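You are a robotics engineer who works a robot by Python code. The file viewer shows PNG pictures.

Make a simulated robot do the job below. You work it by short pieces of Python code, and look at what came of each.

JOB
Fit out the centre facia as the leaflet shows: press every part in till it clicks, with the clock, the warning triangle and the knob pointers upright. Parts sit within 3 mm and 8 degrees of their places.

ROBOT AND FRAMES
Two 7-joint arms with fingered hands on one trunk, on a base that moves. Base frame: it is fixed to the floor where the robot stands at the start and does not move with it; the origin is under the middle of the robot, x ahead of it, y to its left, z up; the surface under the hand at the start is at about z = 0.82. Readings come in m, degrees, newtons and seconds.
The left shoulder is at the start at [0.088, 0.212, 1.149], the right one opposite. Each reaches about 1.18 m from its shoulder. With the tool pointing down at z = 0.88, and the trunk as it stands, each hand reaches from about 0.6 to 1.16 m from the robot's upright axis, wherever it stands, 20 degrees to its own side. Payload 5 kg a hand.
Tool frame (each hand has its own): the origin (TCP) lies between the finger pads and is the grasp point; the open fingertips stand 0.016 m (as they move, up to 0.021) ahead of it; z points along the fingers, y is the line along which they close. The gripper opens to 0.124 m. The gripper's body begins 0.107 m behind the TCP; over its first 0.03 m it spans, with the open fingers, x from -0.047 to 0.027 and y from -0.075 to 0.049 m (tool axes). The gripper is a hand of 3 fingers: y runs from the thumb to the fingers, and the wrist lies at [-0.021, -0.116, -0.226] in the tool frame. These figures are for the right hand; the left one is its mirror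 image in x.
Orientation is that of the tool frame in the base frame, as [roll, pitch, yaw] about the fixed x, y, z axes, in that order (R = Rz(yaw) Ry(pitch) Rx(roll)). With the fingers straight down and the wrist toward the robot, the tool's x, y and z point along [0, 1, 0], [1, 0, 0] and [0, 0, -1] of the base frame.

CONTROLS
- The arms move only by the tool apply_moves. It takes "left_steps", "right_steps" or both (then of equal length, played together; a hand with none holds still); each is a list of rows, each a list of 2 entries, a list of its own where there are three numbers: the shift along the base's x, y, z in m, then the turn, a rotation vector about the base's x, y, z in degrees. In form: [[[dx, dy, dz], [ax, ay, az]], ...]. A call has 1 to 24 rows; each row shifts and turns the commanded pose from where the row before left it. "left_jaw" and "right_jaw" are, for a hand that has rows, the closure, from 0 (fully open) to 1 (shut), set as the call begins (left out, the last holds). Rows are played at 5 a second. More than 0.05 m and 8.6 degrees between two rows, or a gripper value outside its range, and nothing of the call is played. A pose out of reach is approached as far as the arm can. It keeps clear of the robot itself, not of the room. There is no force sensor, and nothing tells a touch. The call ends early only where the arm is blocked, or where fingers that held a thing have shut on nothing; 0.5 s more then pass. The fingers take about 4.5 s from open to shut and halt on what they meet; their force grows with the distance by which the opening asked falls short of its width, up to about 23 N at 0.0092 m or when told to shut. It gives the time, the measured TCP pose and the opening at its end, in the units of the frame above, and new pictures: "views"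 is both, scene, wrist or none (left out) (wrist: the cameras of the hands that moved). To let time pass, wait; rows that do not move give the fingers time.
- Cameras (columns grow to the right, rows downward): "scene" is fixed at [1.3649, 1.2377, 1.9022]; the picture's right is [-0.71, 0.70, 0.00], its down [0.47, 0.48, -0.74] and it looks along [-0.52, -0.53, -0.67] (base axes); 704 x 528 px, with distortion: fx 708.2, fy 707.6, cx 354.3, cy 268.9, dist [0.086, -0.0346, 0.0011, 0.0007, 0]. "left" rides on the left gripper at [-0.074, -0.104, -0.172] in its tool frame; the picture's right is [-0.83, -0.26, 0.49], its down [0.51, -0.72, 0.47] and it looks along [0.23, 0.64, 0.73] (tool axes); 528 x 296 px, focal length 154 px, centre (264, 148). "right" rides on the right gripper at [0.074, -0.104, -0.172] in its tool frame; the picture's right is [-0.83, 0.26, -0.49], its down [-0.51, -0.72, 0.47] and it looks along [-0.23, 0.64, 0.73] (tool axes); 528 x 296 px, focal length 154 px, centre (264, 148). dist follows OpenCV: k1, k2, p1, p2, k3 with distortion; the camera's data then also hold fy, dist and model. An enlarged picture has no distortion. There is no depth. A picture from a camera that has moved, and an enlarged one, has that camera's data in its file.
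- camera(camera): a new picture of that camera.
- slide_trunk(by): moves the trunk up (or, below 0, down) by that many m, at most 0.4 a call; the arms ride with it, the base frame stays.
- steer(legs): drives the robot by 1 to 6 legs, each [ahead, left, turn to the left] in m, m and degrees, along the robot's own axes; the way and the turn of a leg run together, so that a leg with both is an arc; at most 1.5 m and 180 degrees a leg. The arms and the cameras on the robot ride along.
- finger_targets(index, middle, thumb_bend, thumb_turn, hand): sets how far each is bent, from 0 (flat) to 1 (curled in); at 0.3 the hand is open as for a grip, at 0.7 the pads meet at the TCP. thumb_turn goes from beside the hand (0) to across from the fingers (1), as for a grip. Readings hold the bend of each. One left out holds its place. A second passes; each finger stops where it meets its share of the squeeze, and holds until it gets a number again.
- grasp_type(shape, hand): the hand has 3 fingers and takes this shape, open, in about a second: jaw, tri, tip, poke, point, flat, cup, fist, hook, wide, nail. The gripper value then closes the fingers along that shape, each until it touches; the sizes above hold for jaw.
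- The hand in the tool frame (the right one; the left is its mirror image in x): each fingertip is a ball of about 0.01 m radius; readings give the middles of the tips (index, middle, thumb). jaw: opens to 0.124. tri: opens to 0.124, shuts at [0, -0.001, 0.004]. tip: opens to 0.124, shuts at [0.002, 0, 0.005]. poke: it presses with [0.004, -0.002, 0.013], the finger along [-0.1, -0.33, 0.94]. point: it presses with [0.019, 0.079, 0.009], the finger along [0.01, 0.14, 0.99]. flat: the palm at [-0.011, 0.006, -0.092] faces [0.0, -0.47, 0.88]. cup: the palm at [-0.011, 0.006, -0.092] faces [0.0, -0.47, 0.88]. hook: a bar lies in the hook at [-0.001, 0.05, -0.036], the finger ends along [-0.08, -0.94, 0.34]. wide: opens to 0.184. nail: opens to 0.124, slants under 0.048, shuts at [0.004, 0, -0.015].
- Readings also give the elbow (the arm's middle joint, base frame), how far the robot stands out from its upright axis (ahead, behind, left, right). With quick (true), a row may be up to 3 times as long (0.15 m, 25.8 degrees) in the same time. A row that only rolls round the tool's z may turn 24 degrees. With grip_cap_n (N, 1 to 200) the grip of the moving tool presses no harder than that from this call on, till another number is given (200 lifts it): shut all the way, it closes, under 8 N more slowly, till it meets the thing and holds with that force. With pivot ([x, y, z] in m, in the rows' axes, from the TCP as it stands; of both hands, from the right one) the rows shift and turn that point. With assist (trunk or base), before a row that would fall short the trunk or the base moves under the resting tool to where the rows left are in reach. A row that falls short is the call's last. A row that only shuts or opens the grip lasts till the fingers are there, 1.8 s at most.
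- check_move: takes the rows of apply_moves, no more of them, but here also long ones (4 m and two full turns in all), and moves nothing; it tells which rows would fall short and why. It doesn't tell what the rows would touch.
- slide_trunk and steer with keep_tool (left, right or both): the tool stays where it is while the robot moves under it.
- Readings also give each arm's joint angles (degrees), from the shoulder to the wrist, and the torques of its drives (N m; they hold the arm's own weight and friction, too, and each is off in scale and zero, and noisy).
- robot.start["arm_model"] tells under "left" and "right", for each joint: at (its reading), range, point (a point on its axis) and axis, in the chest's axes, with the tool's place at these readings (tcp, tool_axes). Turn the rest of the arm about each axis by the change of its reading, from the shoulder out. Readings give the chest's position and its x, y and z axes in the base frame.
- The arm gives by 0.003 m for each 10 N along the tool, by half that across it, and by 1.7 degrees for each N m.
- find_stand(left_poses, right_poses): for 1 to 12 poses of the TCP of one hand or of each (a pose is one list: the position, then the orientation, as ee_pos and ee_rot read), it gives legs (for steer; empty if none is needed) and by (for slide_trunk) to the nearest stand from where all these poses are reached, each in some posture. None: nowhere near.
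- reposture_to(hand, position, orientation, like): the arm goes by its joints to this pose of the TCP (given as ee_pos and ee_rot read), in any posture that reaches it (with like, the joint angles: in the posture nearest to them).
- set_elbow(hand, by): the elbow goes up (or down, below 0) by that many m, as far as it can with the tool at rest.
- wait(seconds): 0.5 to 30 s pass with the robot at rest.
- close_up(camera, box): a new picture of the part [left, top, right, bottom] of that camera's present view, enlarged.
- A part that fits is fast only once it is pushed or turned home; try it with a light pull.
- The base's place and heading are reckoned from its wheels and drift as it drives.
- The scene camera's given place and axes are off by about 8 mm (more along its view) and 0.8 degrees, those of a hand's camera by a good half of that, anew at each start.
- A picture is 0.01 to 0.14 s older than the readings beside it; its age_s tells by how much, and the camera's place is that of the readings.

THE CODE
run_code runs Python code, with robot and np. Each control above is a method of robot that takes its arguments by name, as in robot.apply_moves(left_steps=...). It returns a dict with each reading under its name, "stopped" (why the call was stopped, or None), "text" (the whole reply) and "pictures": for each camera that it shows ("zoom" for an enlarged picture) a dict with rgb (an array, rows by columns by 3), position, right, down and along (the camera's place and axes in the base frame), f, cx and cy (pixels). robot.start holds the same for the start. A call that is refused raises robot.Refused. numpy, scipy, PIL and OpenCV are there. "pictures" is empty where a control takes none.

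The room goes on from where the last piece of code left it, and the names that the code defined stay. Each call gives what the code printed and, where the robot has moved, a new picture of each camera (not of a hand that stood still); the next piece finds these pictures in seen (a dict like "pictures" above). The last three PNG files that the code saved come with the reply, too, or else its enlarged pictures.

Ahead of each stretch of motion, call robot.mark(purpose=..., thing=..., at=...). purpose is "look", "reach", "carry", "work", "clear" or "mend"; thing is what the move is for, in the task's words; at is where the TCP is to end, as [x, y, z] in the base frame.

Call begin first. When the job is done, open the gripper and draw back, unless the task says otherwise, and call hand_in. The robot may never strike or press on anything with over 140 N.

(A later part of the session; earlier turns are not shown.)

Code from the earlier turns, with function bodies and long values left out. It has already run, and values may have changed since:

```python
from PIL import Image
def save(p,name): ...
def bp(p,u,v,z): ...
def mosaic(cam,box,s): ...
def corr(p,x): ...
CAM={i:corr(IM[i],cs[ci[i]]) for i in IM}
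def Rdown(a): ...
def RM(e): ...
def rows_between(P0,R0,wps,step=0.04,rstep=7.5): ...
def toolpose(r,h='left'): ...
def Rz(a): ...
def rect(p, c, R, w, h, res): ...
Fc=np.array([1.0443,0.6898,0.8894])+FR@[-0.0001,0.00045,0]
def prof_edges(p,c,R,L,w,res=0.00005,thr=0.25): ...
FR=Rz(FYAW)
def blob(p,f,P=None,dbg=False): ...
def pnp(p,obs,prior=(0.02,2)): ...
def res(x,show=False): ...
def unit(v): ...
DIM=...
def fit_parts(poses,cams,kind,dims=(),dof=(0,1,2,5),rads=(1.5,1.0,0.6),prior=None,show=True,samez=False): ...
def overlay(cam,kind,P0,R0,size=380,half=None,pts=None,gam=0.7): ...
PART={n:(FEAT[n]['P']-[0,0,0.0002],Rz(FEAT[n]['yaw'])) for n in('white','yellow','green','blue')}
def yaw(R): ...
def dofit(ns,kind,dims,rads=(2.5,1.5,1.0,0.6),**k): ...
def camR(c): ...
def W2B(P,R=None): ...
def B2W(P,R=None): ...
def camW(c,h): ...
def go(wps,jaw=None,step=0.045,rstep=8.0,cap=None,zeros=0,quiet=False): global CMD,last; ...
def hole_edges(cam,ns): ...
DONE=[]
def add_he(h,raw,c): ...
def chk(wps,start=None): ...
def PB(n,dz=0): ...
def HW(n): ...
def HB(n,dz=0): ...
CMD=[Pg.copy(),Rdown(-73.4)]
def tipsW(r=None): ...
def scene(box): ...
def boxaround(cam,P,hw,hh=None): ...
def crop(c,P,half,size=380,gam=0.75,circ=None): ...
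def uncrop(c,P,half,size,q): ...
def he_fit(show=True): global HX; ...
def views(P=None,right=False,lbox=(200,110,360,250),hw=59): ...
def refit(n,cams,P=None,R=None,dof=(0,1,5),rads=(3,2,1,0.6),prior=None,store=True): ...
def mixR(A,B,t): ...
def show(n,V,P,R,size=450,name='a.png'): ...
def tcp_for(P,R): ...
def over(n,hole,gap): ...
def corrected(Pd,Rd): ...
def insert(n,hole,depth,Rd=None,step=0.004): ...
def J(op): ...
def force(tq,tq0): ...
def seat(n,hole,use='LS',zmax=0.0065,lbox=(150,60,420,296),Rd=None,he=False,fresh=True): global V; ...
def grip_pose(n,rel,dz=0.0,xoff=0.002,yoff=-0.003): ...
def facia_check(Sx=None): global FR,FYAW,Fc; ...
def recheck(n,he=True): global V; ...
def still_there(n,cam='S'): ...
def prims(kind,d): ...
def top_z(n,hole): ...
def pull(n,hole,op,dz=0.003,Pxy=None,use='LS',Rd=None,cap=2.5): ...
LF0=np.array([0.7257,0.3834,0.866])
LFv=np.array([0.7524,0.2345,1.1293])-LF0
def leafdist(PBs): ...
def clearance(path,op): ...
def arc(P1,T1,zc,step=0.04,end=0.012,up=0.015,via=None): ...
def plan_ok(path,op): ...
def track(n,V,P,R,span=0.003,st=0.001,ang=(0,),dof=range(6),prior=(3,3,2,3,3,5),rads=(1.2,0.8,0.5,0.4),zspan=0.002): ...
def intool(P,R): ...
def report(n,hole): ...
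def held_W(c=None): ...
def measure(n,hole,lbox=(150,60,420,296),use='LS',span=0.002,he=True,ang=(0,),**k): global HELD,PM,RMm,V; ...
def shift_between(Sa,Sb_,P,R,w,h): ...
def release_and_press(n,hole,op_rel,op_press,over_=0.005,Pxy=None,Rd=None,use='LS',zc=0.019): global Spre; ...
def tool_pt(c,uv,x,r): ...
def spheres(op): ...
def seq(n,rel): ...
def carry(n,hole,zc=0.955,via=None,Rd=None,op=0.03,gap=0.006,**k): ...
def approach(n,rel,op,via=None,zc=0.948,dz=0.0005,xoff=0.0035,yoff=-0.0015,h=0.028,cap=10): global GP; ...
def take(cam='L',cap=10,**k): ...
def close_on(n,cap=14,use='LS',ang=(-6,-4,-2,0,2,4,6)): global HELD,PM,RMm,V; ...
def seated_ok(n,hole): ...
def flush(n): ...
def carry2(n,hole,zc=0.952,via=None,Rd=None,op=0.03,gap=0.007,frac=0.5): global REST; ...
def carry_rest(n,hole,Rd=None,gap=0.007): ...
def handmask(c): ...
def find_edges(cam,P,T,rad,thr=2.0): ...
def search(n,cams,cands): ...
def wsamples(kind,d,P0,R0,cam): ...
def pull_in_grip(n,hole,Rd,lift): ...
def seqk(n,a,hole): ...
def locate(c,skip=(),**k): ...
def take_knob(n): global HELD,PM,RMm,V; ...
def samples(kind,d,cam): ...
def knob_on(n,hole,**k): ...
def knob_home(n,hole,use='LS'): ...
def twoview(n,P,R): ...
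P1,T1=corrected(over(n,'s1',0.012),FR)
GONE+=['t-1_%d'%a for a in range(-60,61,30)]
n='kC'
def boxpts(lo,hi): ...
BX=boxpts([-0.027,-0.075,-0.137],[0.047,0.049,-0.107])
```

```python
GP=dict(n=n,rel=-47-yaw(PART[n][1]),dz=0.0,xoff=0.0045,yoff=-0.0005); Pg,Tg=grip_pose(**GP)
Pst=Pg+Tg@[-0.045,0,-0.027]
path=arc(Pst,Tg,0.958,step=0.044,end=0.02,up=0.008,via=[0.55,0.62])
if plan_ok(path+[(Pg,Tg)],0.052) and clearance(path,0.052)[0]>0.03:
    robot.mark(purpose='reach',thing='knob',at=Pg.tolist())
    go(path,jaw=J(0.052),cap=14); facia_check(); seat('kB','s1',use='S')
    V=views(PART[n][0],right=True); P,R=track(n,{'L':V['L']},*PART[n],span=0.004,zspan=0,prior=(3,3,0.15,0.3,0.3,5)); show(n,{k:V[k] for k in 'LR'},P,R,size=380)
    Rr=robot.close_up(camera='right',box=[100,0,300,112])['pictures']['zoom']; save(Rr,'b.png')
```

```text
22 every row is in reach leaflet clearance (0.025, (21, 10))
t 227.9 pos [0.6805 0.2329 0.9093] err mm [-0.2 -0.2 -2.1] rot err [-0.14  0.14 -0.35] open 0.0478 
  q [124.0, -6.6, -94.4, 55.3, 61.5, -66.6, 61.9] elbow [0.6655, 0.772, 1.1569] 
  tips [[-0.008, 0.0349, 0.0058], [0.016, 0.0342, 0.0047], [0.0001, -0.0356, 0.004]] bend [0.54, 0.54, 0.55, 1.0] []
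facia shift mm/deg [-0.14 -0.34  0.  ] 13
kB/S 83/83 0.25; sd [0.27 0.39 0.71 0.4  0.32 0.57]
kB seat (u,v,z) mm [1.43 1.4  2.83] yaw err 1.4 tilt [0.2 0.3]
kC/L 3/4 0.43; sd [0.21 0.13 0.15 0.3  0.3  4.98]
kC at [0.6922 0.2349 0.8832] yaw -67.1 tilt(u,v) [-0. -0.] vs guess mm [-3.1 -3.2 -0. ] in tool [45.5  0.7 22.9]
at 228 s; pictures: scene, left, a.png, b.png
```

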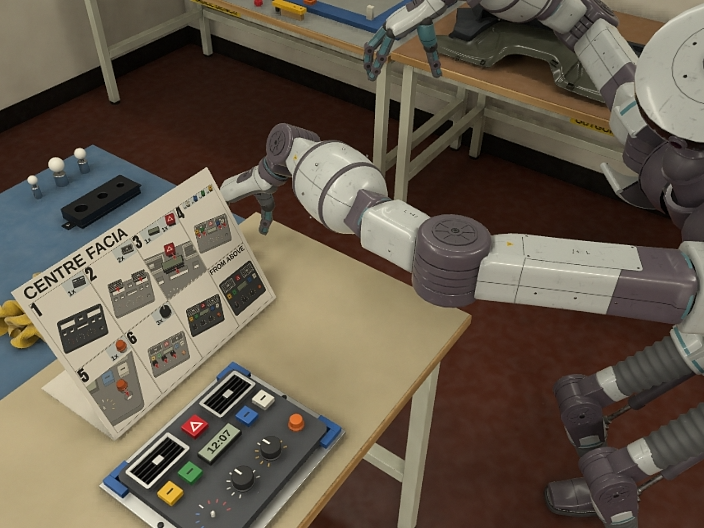

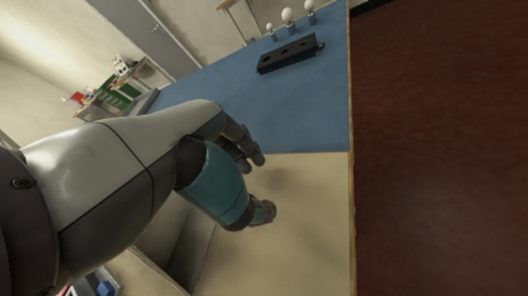

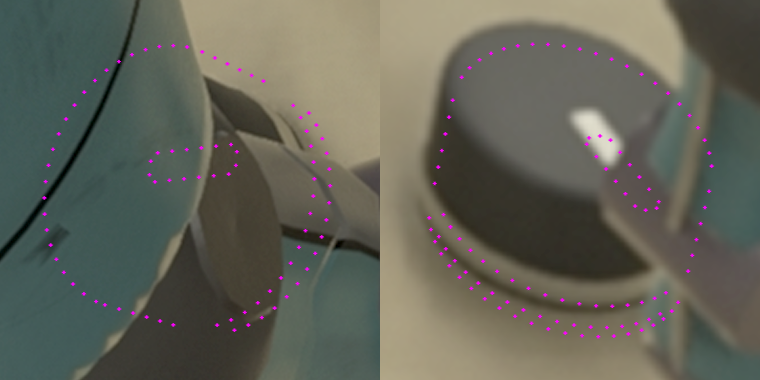

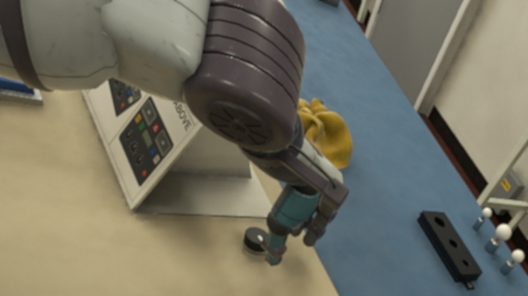

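```python
PART['kB']=(HW('s1')+[0,0,0.0222],FR@Rz(1.4))
go([(Pg+Tg@[-0.012,0,-0.005],Tg,0.015),(Pg,Tg,0.008)])
V=views(PART[n][0]); P,R=track(n,{'L':V['L']},*PART[n],span=0.004,zspan=0,prior=(3,3,0.15,0.3,0.3,5)); show(n,{'L':V['L']},P,R,size=380)
if np.linalg.norm(P-PART[n][0])<0.003:
    go([],jaw=1.0,cap=14,zeros=1); GONE.append(n)
    V=views(PART[n][0]); PM,RMm=track(n,{'L':V['L']},P,R,span=0.004,zspan=0,ang=(-6,-3,0,3,6),prior=(3,3,0.15,0.7,0.7,5)); HELD=intool(PM,RMm); show(n,{'L':V['L']},PM,RMm,size=380)
```

```text
t 229.2 pos [0.7124 0.2633 0.8825] err mm [-0.8 -1.  -1.9] rot err [-0.21  0.22 -0.35] open 0.0478 
  q [120.6, -1.0, -92.0, 60.8, 57.0, -66.8, 61.9] elbow [0.6954, 0.8041, 1.1289] 
  tips [[-0.008, 0.0349, 0.0058], [0.016, 0.0342, 0.0047], [0.0001, -0.0356, 0.004]] bend [0.54, 0.54, 0.55, 1.0] []
kC/L 66/67 0.15; sd [0.07 0.04 0.1  0.21 0.15 0.35]
kC at [0.6948 0.2375 0.8831] yaw -67.3 tilt(u,v) [ 0.  -0.1] vs guess mm [-0.5 -0.6 -0. ] in tool [ 4.3  0.8 -3.8]
t 230.8 pos [0.7125 0.2633 0.8829] err mm [-0.7 -1.  -1.5] rot err [-0.14  0.14 -0.35] open 0.0229 
  q [120.6, -1.1, -92.0, 60.7, 57.0, -66.8, 61.9] elbow [0.6954, 0.8041, 1.1289] 
  tips [[-0.009, 0.021, 0.0044], [0.0161, 0.0214, 0.0055], [-0.0013, -0.0234, 0.0025]] bend [0.63, 0.62, 0.62, 1.0] []
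kC/L 37/40 0.19; sd [0.1  0.06 0.14 0.36 0.24 0.47]
kC at [0.6947 0.2376 0.8832] yaw -67.0 tilt(u,v) [ 0.4 -0.6] vs guess mm [-0.   0.1  0. ] in tool [ 4.4  0.6 -3.5]
at 231 s; pictures: scene, left, a.png
```

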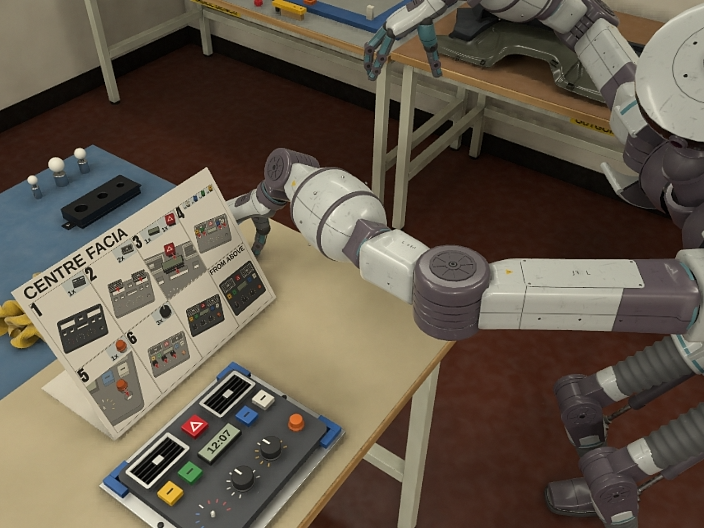

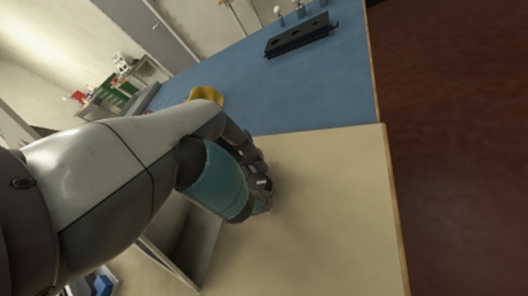

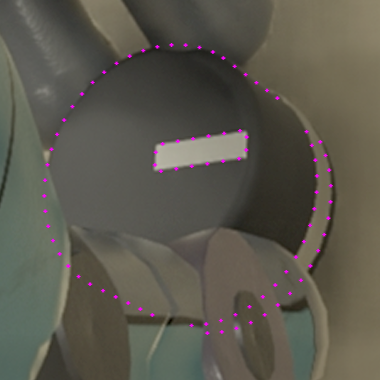

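```python
from scipy.interpolate import PchipInterpolator
P1,T1=tcp_for(over(n,'s3',0.017),FR); P0,T0=CMD
Wp=np.array([np.r_[P0,0],np.r_[P0+[-0.004,0,0.007],0],[0.682,0.268,0.90,0],[0.645,0.33,0.93,0],[0.66,0.47,0.955,0.05],[0.80,0.62,0.962,0.35],[1.0,0.70,0.962,0.8],np.r_[P1[:2]-[0.02,0.004],0.958,1],np.r_[P1[:2],0.943,1],np.r_[P1,1]])
sl=np.r_[0,np.cumsum(np.linalg.norm(np.diff(Wp[:,:3],axis=0),axis=1))]; sp=PchipInterpolator(sl,Wp)
ss=np.linspace(0,sl[-1],500); lim=np.minimum(0.042,np.minimum(0.008+0.4*ss,0.009+0.3*(sl[-1]-ss))); cost=np.r_[0,np.cumsum(np.diff(ss)/lim[1:])]; m=int(np.ceil(cost[-1]))
path=[(q[:3],mixR(T0,T1,q[3])) for q in sp(np.interp(np.linspace(0,cost[-1],m+1)[1:],cost,ss))]
print([clearance([p],0.03)[0] for p in path[:14]])
if plan_ok(path,0.03) and clearance(path,0.03)[0]>0.02:
    k=[i for i,(P,T) in enumerate(path) if P[0]>0.87][0]+1
    robot.mark(purpose='carry',thing='knob',at=(P1-[0,0,0.017]).tolist())
    go(path[:k],step=0.049,rstep=8.5); REST=path[k:]; measure(n,'s3',ang=(-4,-2,0,2,4),he=False)
```

```text
[0.028, 0.035, 0.044, 0.051, 0.047, 0.034, 0.045, 0.069, 0.087, 0.106, 0.13, 0.152, 0.17, 0.185]
25 every row is in reach leaflet clearance (0.028, (0, 9))
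t 234.6 pos [0.8908 0.6648 0.9601] err mm [-1.5  0.3 -1.9] rot err [ 0.01  0.2  -0.42] open 0.0214 
  q [127.5, 42.4, -91.7, 105.3, 56.8, -95.3, 96.4] elbow [0.835, 1.1321, 1.179] 
  tips [[-0.0084, 0.0202, 0.0053], [0.0166, 0.0211, 0.005], [-0.0008, -0.0234, 0.004]] bend [0.63, 0.62, 0.63, 1.0] []
locate: blobs 0 edges 485 / 535 med 0.39 shift mm [ 1.   1.4 -1.3] deg [-0.29 -0.06  0.02]
kC/L 36/40 0.23; kC/S 52/64 0.25; sd [0.04 0.03 0.03 0.2  0.28 0.31]
kC at [0.88   0.6422 0.9616] yaw -25.1 tilt(u,v) [0.8 0.6] vs guess mm [-0.1  0.4 -0.3] in tool [ 4.8  0.5 -3.2]
plug end vs hole (u,v,z) mm [-237.95  -17.13   49.86] yaw err -35.6
at 235 s; pictures: scene, left, a.png
```

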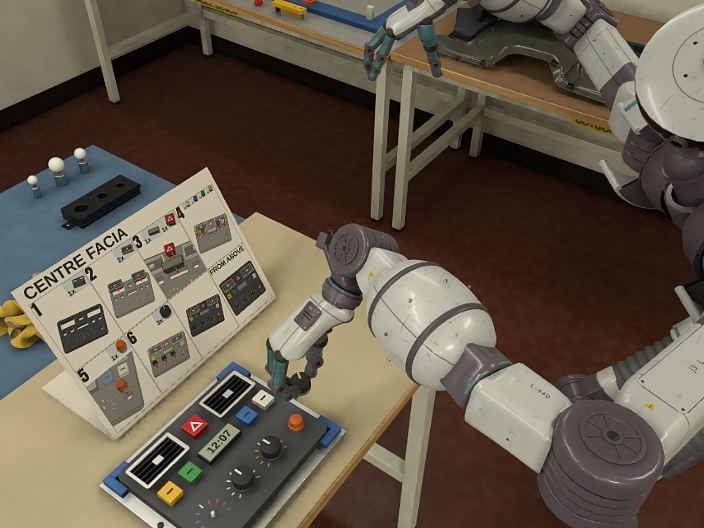

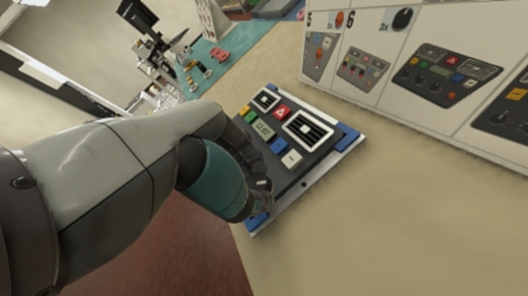

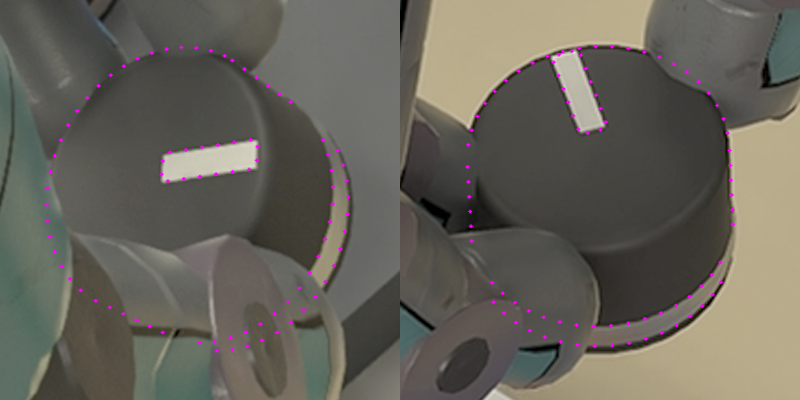

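```python
facia_check()
carry_rest(n,'s3',gap=0.017)
measure(n,'s3',use='L',span=0.0005,zspan=0,ang=(-2,0,2),he=False,prior=(0.5,0.5,0.1,0.4,0.4,3),lbox=(150,60,480,296))
```

```text
facia shift mm/deg [-0.14 -0.33 -0.  ] 13
t 237.0 pos [1.1232 0.7273 0.9244] err mm [ 1.4 -1.  -0.9] rot err [-0.4   0.21 -0.31] open 0.0214 
  q [124.4, 37.1, -92.8, 68.8, 55.1, -96.3, 100.2] elbow [0.8301, 1.0881, 1.1583] 
  tips [[-0.0084, 0.0202, 0.0053], [0.0166, 0.0211, 0.005], [-0.0008, -0.0234, 0.004]] bend [0.63, 0.62, 0.63, 1.0] []
locate: blobs 9 edges 276 / 305 med 0.38 shift mm [-0.6 -1.1 -1.2] deg [-0.23  0.02 -0.11]
kC/L 37/39 0.21; sd [0.07 0.06 0.1  0.16 0.31 0.52]
kC at [1.1108 0.7011 0.9244] yaw 10.2 tilt(u,v) [0.3 0.4] vs guess mm [-0.2 -0.  -0. ] in tool [ 4.8  0.3 -3.2]
plug end vs hole (u,v,z) mm [-0.09 -1.38 12.67] yaw err -0.35
at 237 s; pictures: scene, left, a.png
```

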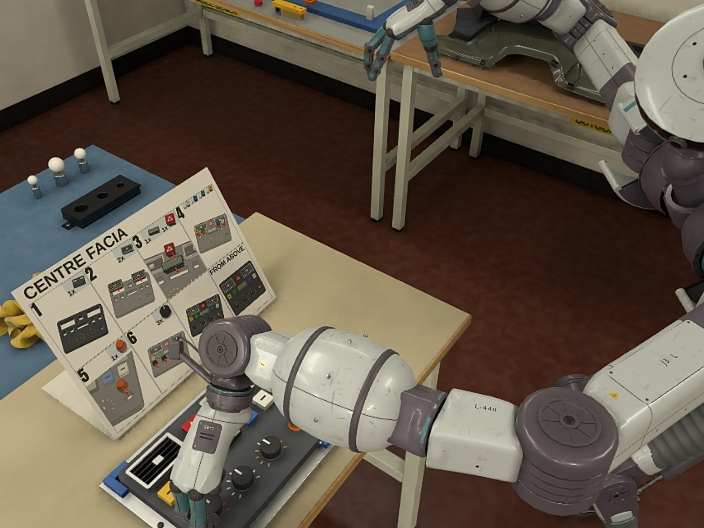

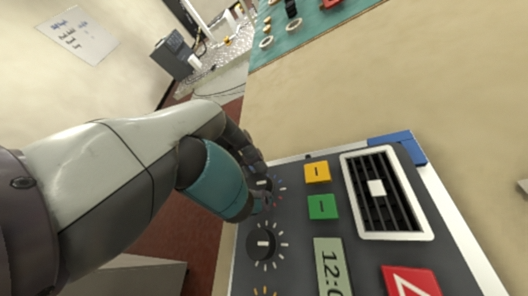

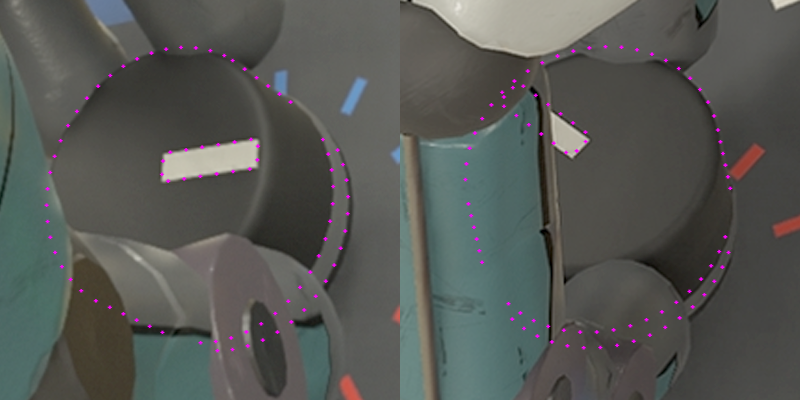

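```python
P1,T1=corrected(over(n,'s3',0.012),FR); go([(P1,T1),(P1-[0,0,0.008],T1,0.003)])
measure(n,'s3',span=0.001,zspan=0.001,he=False,lbox=(150,60,480,296))
if PM[2]-DIM['knob']['H']*1e-3-Fc[2]<0.006: knob_home(n,'s3')
```

```text
t 238.3 pos [1.1193 0.729  0.9153] err mm [-2.2 -0.4 -1.3] rot err [-0.53  0.04 -0.26] open 0.0214 
  q [123.7, 37.1, -92.9, 69.0, 54.4, -96.5, 101.1] elbow [0.8304, 1.0872, 1.1518] 
  tips [[-0.0084, 0.0202, 0.0053], [0.0166, 0.0211, 0.005], [-0.0008, -0.0234, 0.004]] bend [0.63, 0.62, 0.63, 1.0] []
locate: blobs 8 edges 272 / 298 med 0.4 shift mm [-0.7  0.5  0.3] deg [-0.27  0.02  0.01]
kC/L 35/38 0.24; kC/S 29/34 0.22; sd [0.04 0.04 0.04 0.24 0.3  0.33]
kC at [1.1102 0.7029 0.9152] yaw 10.5 tilt(u,v) [1.  1.1] vs guess mm [ 0.2  0.5 -0.7] in tool [ 5.1  0.7 -2.5]
plug end vs hole (u,v,z) mm [-0.6   0.27  3.43] yaw err -0.01
t 239.2 pos [1.1206 0.7296 0.9104] err mm [-0.9  0.2  2.7] rot err [-0.56 -0.09 -0.36] open 0.0214 
  q [123.9, 37.1, -94.0, 69.0, 55.0, -95.6, 101.7] elbow [0.8293, 1.0868, 1.1544] 
  tips [[-0.0084, 0.0202, 0.0053], [0.0166, 0.0211, 0.005], [-0.0008, -0.0234, 0.004]] bend [0.63, 0.62, 0.63, 1.0] []
locate: blobs 8 edges 263 / 286 med 0.4 shift mm [0.1 0.7 0.1] deg [-0.22 -0.04 -0.13]
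kC/L 35/39 0.23; kC/S 25/36 0.47; sd [0.05 0.04 0.05 0.22 0.31 0.33]
kC seat (u,v,z) mm [ 0.27  0.41 -0.85] yaw err 0.3 tilt [2.3 0.6]
[ 5.   1.2 -2.5]
at 239 s; pictures: scene, left, a.png
```

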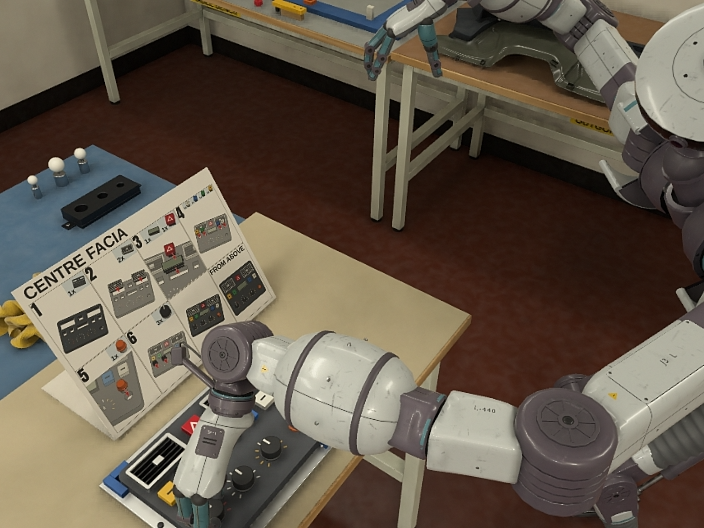

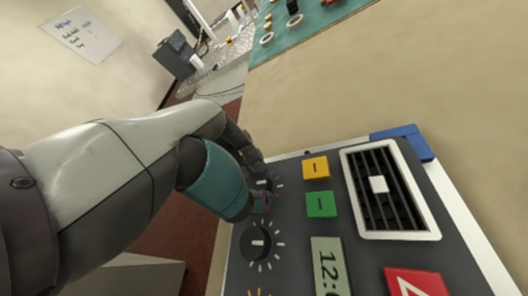

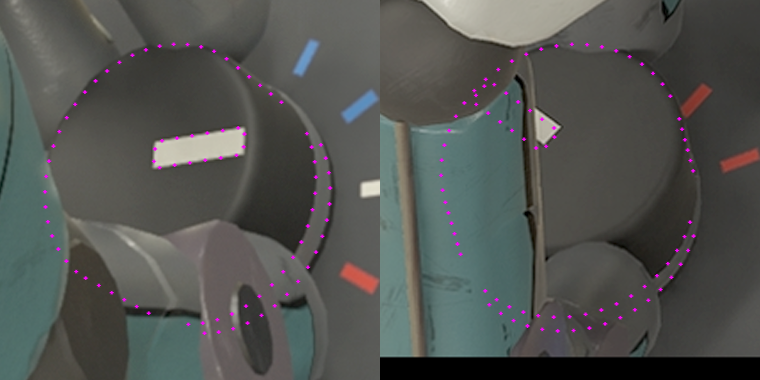

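```python
Spress=V['S']; pull_in_grip(n,'s3',FR,0.008)
shift_between(Spress,V['S'],HW('s3')+FR@[-0.001,-0.002,0.0223],FR,0.002,0.002)
```

```text
t 240.4 pos [1.1216 0.7283 0.9121] err mm [ 0.1 -1.1 -3.6] rot err [-0.72  0.16 -0.16] open 0.0237 
  q [124.0, 37.1, -93.8, 69.0, 55.1, -95.9, 101.5] elbow [0.8293, 1.0868, 1.1544] 
  tips [[-0.0089, 0.0214, 0.0048], [0.016, 0.0216, 0.0052], [-0.0008, -0.025, 0.0041]] bend [0.63, 0.62, 0.62, 1.0] []
locate: blobs 8 edges 254 / 284 med 0.42 shift mm [-0.8 -1.1 -1.1] deg [-0.21  0.12 -0.21]
kC/L 41/44 0.17; kC/S 18/37 1.08; sd [0.06 0.03 0.05 0.18 0.42 0.39]
kC seat (u,v,z) mm [ 0.19  0.21 -0.49] yaw err -0.3 tilt [0.6 0.7]
[ 4.8  0.8 -1.8]
patch moved: dz -0.00 mm, across 0.00, match 0.97
at 240 s; pictures: scene, a.png
```

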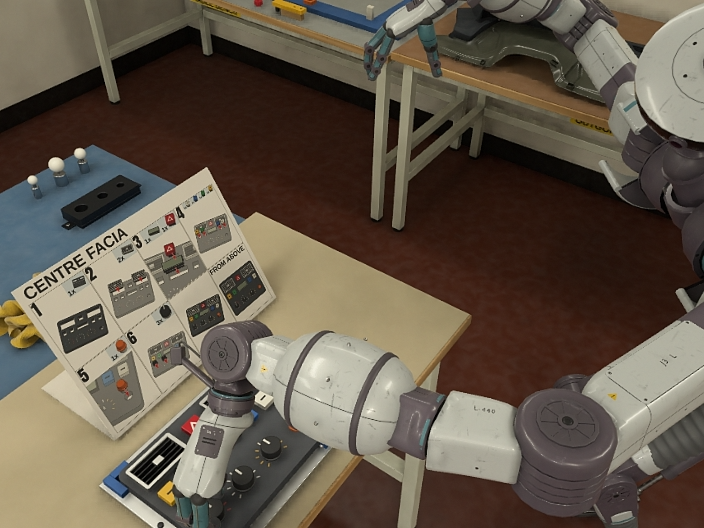

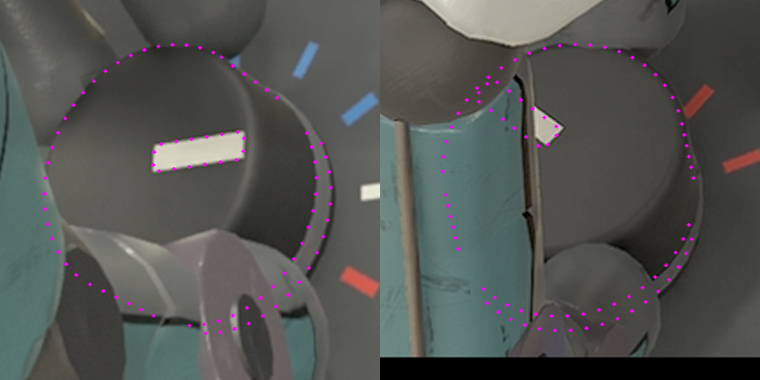

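```python
DONE.append('kC'); PART['kC']=(HW('s3')+[0,0,0.0222],FR); GONE+=['t1_%d'%a for a in range(-60,61,30)]
Pe=np.array([0.85,0.80,1.01])
robot.mark(purpose='clear',thing='centre facia',at=Pe.tolist())
go([(CMD[0]+[0,0,0.004],CMD[1]),(CMD[0]+[0,0,0.028],CMD[1],0.012)],jaw=J(0.042),cap=200,quiet=True)
go(arc(Pe,Rdown(18),1.01,step=0.03,end=0.02,up=0.015),jaw=0.0)
facia_check()
raw=mosaic('left',[200,20,460,220],6); V={'L':handmask(camW(raw,'left')),'S':scene([90,345,360,528])}; V['L']=locate(V['L'],rads=(5,3,2,1.5))
HO={m:m for m in('v1','v2','clock','tri','yellow','green','blue','white','light')}; HO.update(kA='s2',kB='s1',kC='s3')
for m,h in HO.items(): seat(m,h,fresh=False,zmax=0.003)
save(V['L'],'a.png')
Image.fromarray((255*(rect(V['S'],Fc+FR@[-0.028,-0.062,0.0114],FR@Rz(180),0.155,0.125,0.0003)[0]/255.)**0.75).astype(np.uint8)).save('b.png')
```

```text
t 244.6 pos [0.8501 0.7996 1.0067] err mm [ 0.1 -0.4 -3.3] rot err [-0.19 -0.06 -0.  ] open 0.123 
  q [144.5, 51.4, -104.7, 119.7, 71.0, -105.2, 120.0] elbow [0.8111, 1.2205, 1.2606] 
  tips [[-0.0076, 0.0679, 0.0048], [0.0163, 0.0711, 0.0047], [-0.0001, -0.0731, 0.0017]] bend [0.31, 0.3, 0.3, 0.97] []
facia shift mm/deg [-0.46 -0.03  0.19] 8
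locate: blobs 6 edges 660 / 714 med 0.32 shift mm [-1.5 -0.4 -1.4] deg [-0.11 -0.2  -0.01]
v1/L 111/120 0.23; v1/S 112/126 0.23; sd [0.01 0.02 0.03 0.04 0.04 0.03]
v1 seat (u,v,z) mm [-0.1   0.27 -0.15] yaw err -0.2 tilt [-0.1  0. ]
v2/L 108/122 0.35; v2/S 104/122 0.31; sd [0.02 0.02 0.03 0.07 0.04 0.03]
v2 seat (u,v,z) mm [-0.11  0.28 -0.08] yaw err 0.1 tilt [-0.2  0.2]
clock/L 76/81 0.18; clock/S 82/85 0.17; sd [0.02 0.02 0.03 0.12 0.06 0.04]
clock seat (u,v,z) mm [-0.15  0.14 -0.26] yaw err 0.1 tilt [-0.1 -0.1]
tri/L 79/80 0.19; tri/S 80/80 0.14; sd [0.02 0.02 0.03 0.12 0.16 0.1 ]
tri seat (u,v,z) mm [-0.13  0.32 -0.15] yaw err -0.5 tilt [0.1 0.6]
yellow/L 66/66 0.15; yellow/S 66/66 0.07; sd [0.03 0.03 0.04 0.17 0.21 0.1 ]
yellow seat (u,v,z) mm [-0.04  0.27 -0.08] yaw err -0.1 tilt [0.4 0.2]
green/L 63/66 0.19; green/S 64/65 0.10; sd [0.03 0.03 0.04 0.19 0.25 0.11]
green seat (u,v,z) mm [-0.16  0.21 -0.25] yaw err 0.1 tilt [-0.4  0.3]
blue/L 65/65 0.17; blue/S 65/65 0.20; sd [0.03 0.03 0.03 0.18 0.28 0.12]
blue seat (u,v,z) mm [-0.09  0.24 -0.22] yaw err 0.5 tilt [0.2 0.5]
white/L 66/66 0.26; white/S 66/66 0.16; sd [0.03 0.02 0.03 0.16 0.23 0.1 ]
white seat (u,v,z) mm [-0.18  0.24 -0.27] yaw err 0.1 tilt [-0.4  0.5]
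light/L 54/58 0.17; light/S 59/61 0.27; sd [0.05 0.04 0.03 0.27 0.29 2.99]
light seat (u,v,z) mm [-0.16 -0.03 -0.22] yaw err 0.1 tilt [ 0.1 -0.2]
kA/L 101/104 0.11; kA/S 81/84 0.34; sd [0.04 0.03 0.02 0.18 0.21 0.27]
kA seat (u,v,z) mm [-0.06 -0.02 -0.16] yaw err 0.5 tilt [-0.2  0. ]
kB/L 82/84 0.15; kB/S 82/85 0.31; sd [0.04 0.03 0.03 0.2  0.24 0.3 ]
kB seat (u,v,z) mm [-0.04 -0.01 -0.25] yaw err 1.5 tilt [0.2 0.3]
kC/L 104/106 0.13; kC/S 82/85 0.35; sd [0.03 0.03 0.02 0.18 0.17 0.26]
kC seat (u,v,z) mm [ 0.01  0.04 -0.11] yaw err 0.4 tilt [0.1 0.1]
at 245 s; pictures: scene, left, a.png, b.png
```

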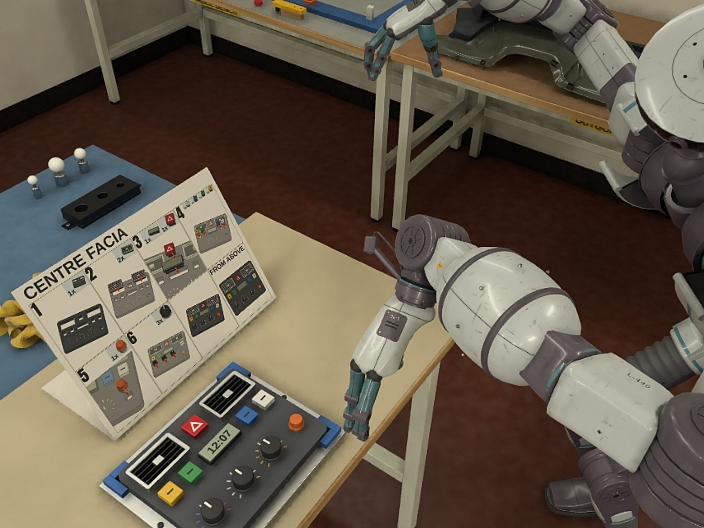

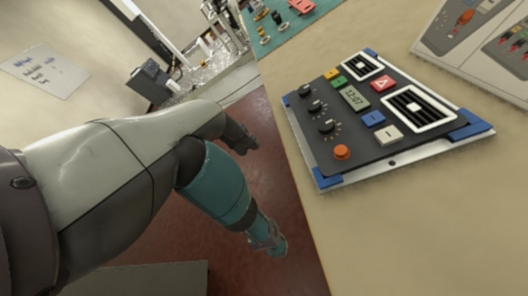

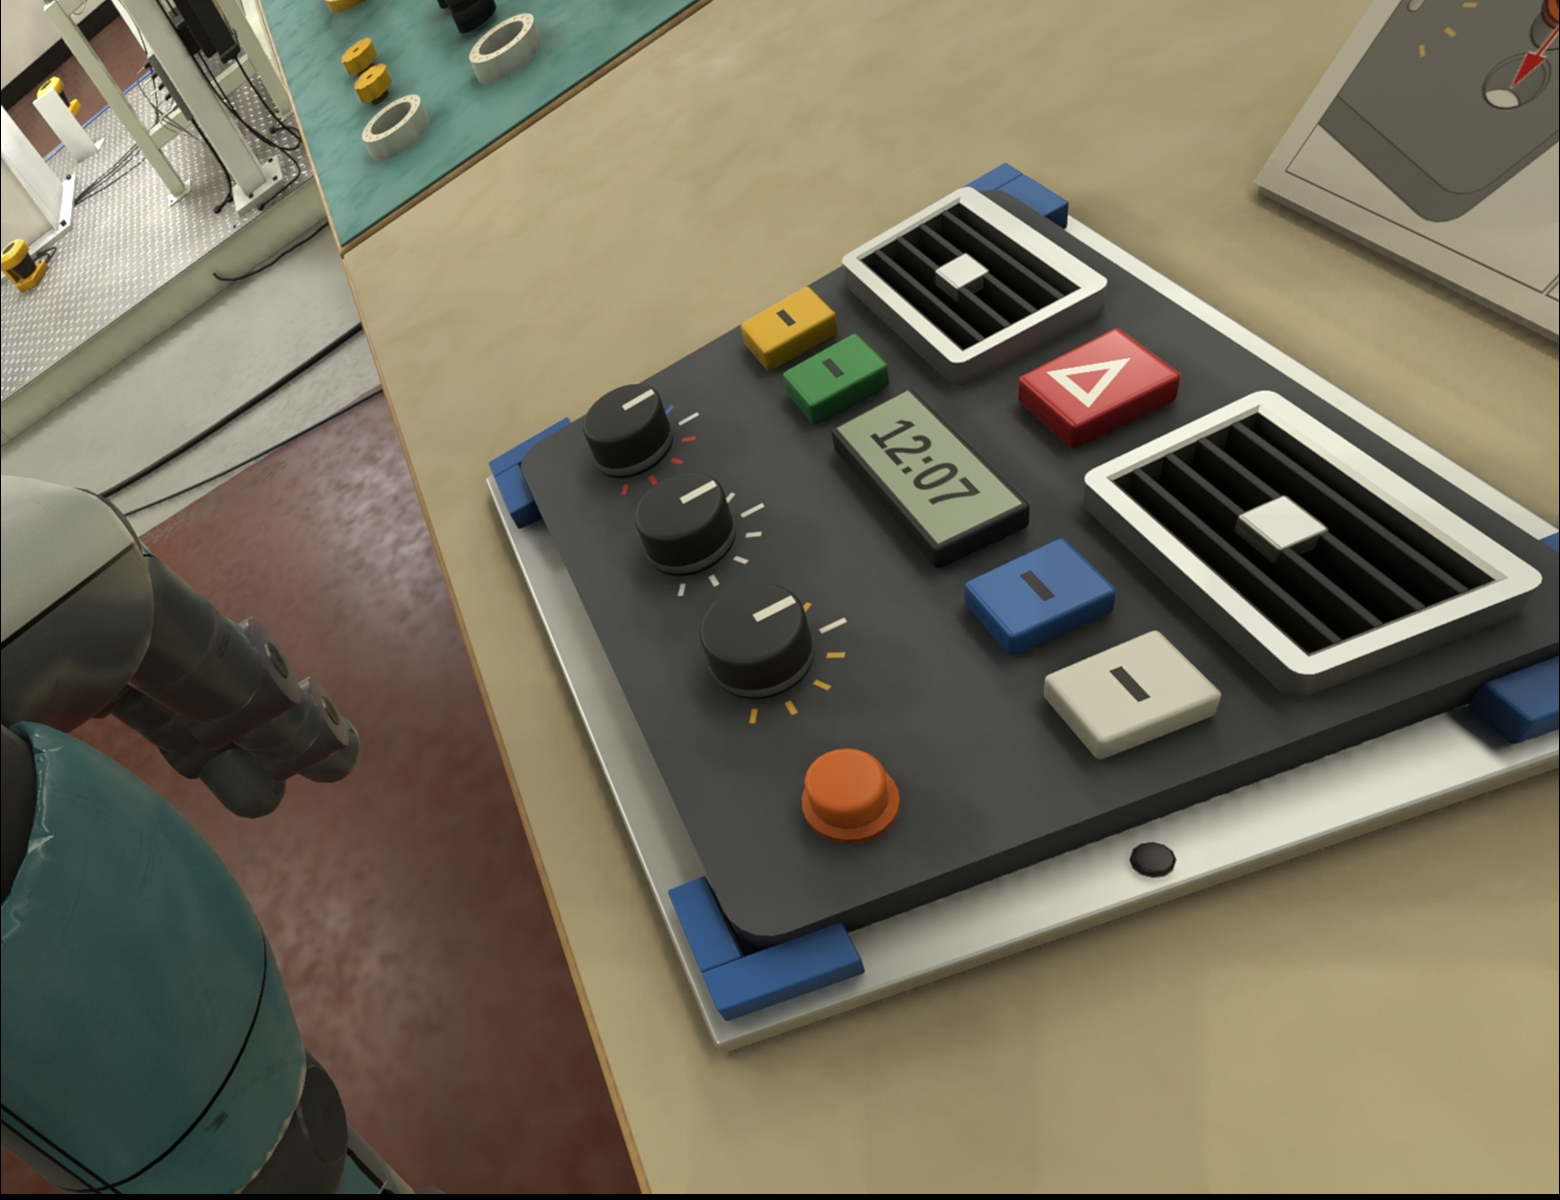

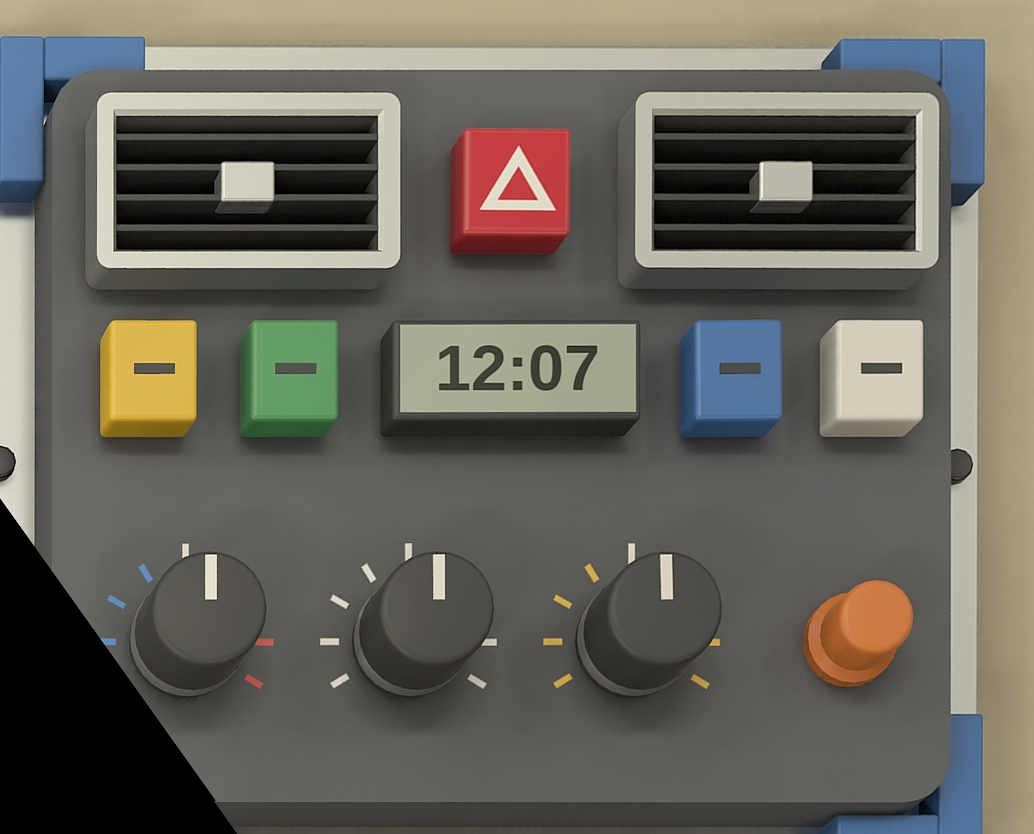

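Request:
hand_in()

```text
Handed in.
```

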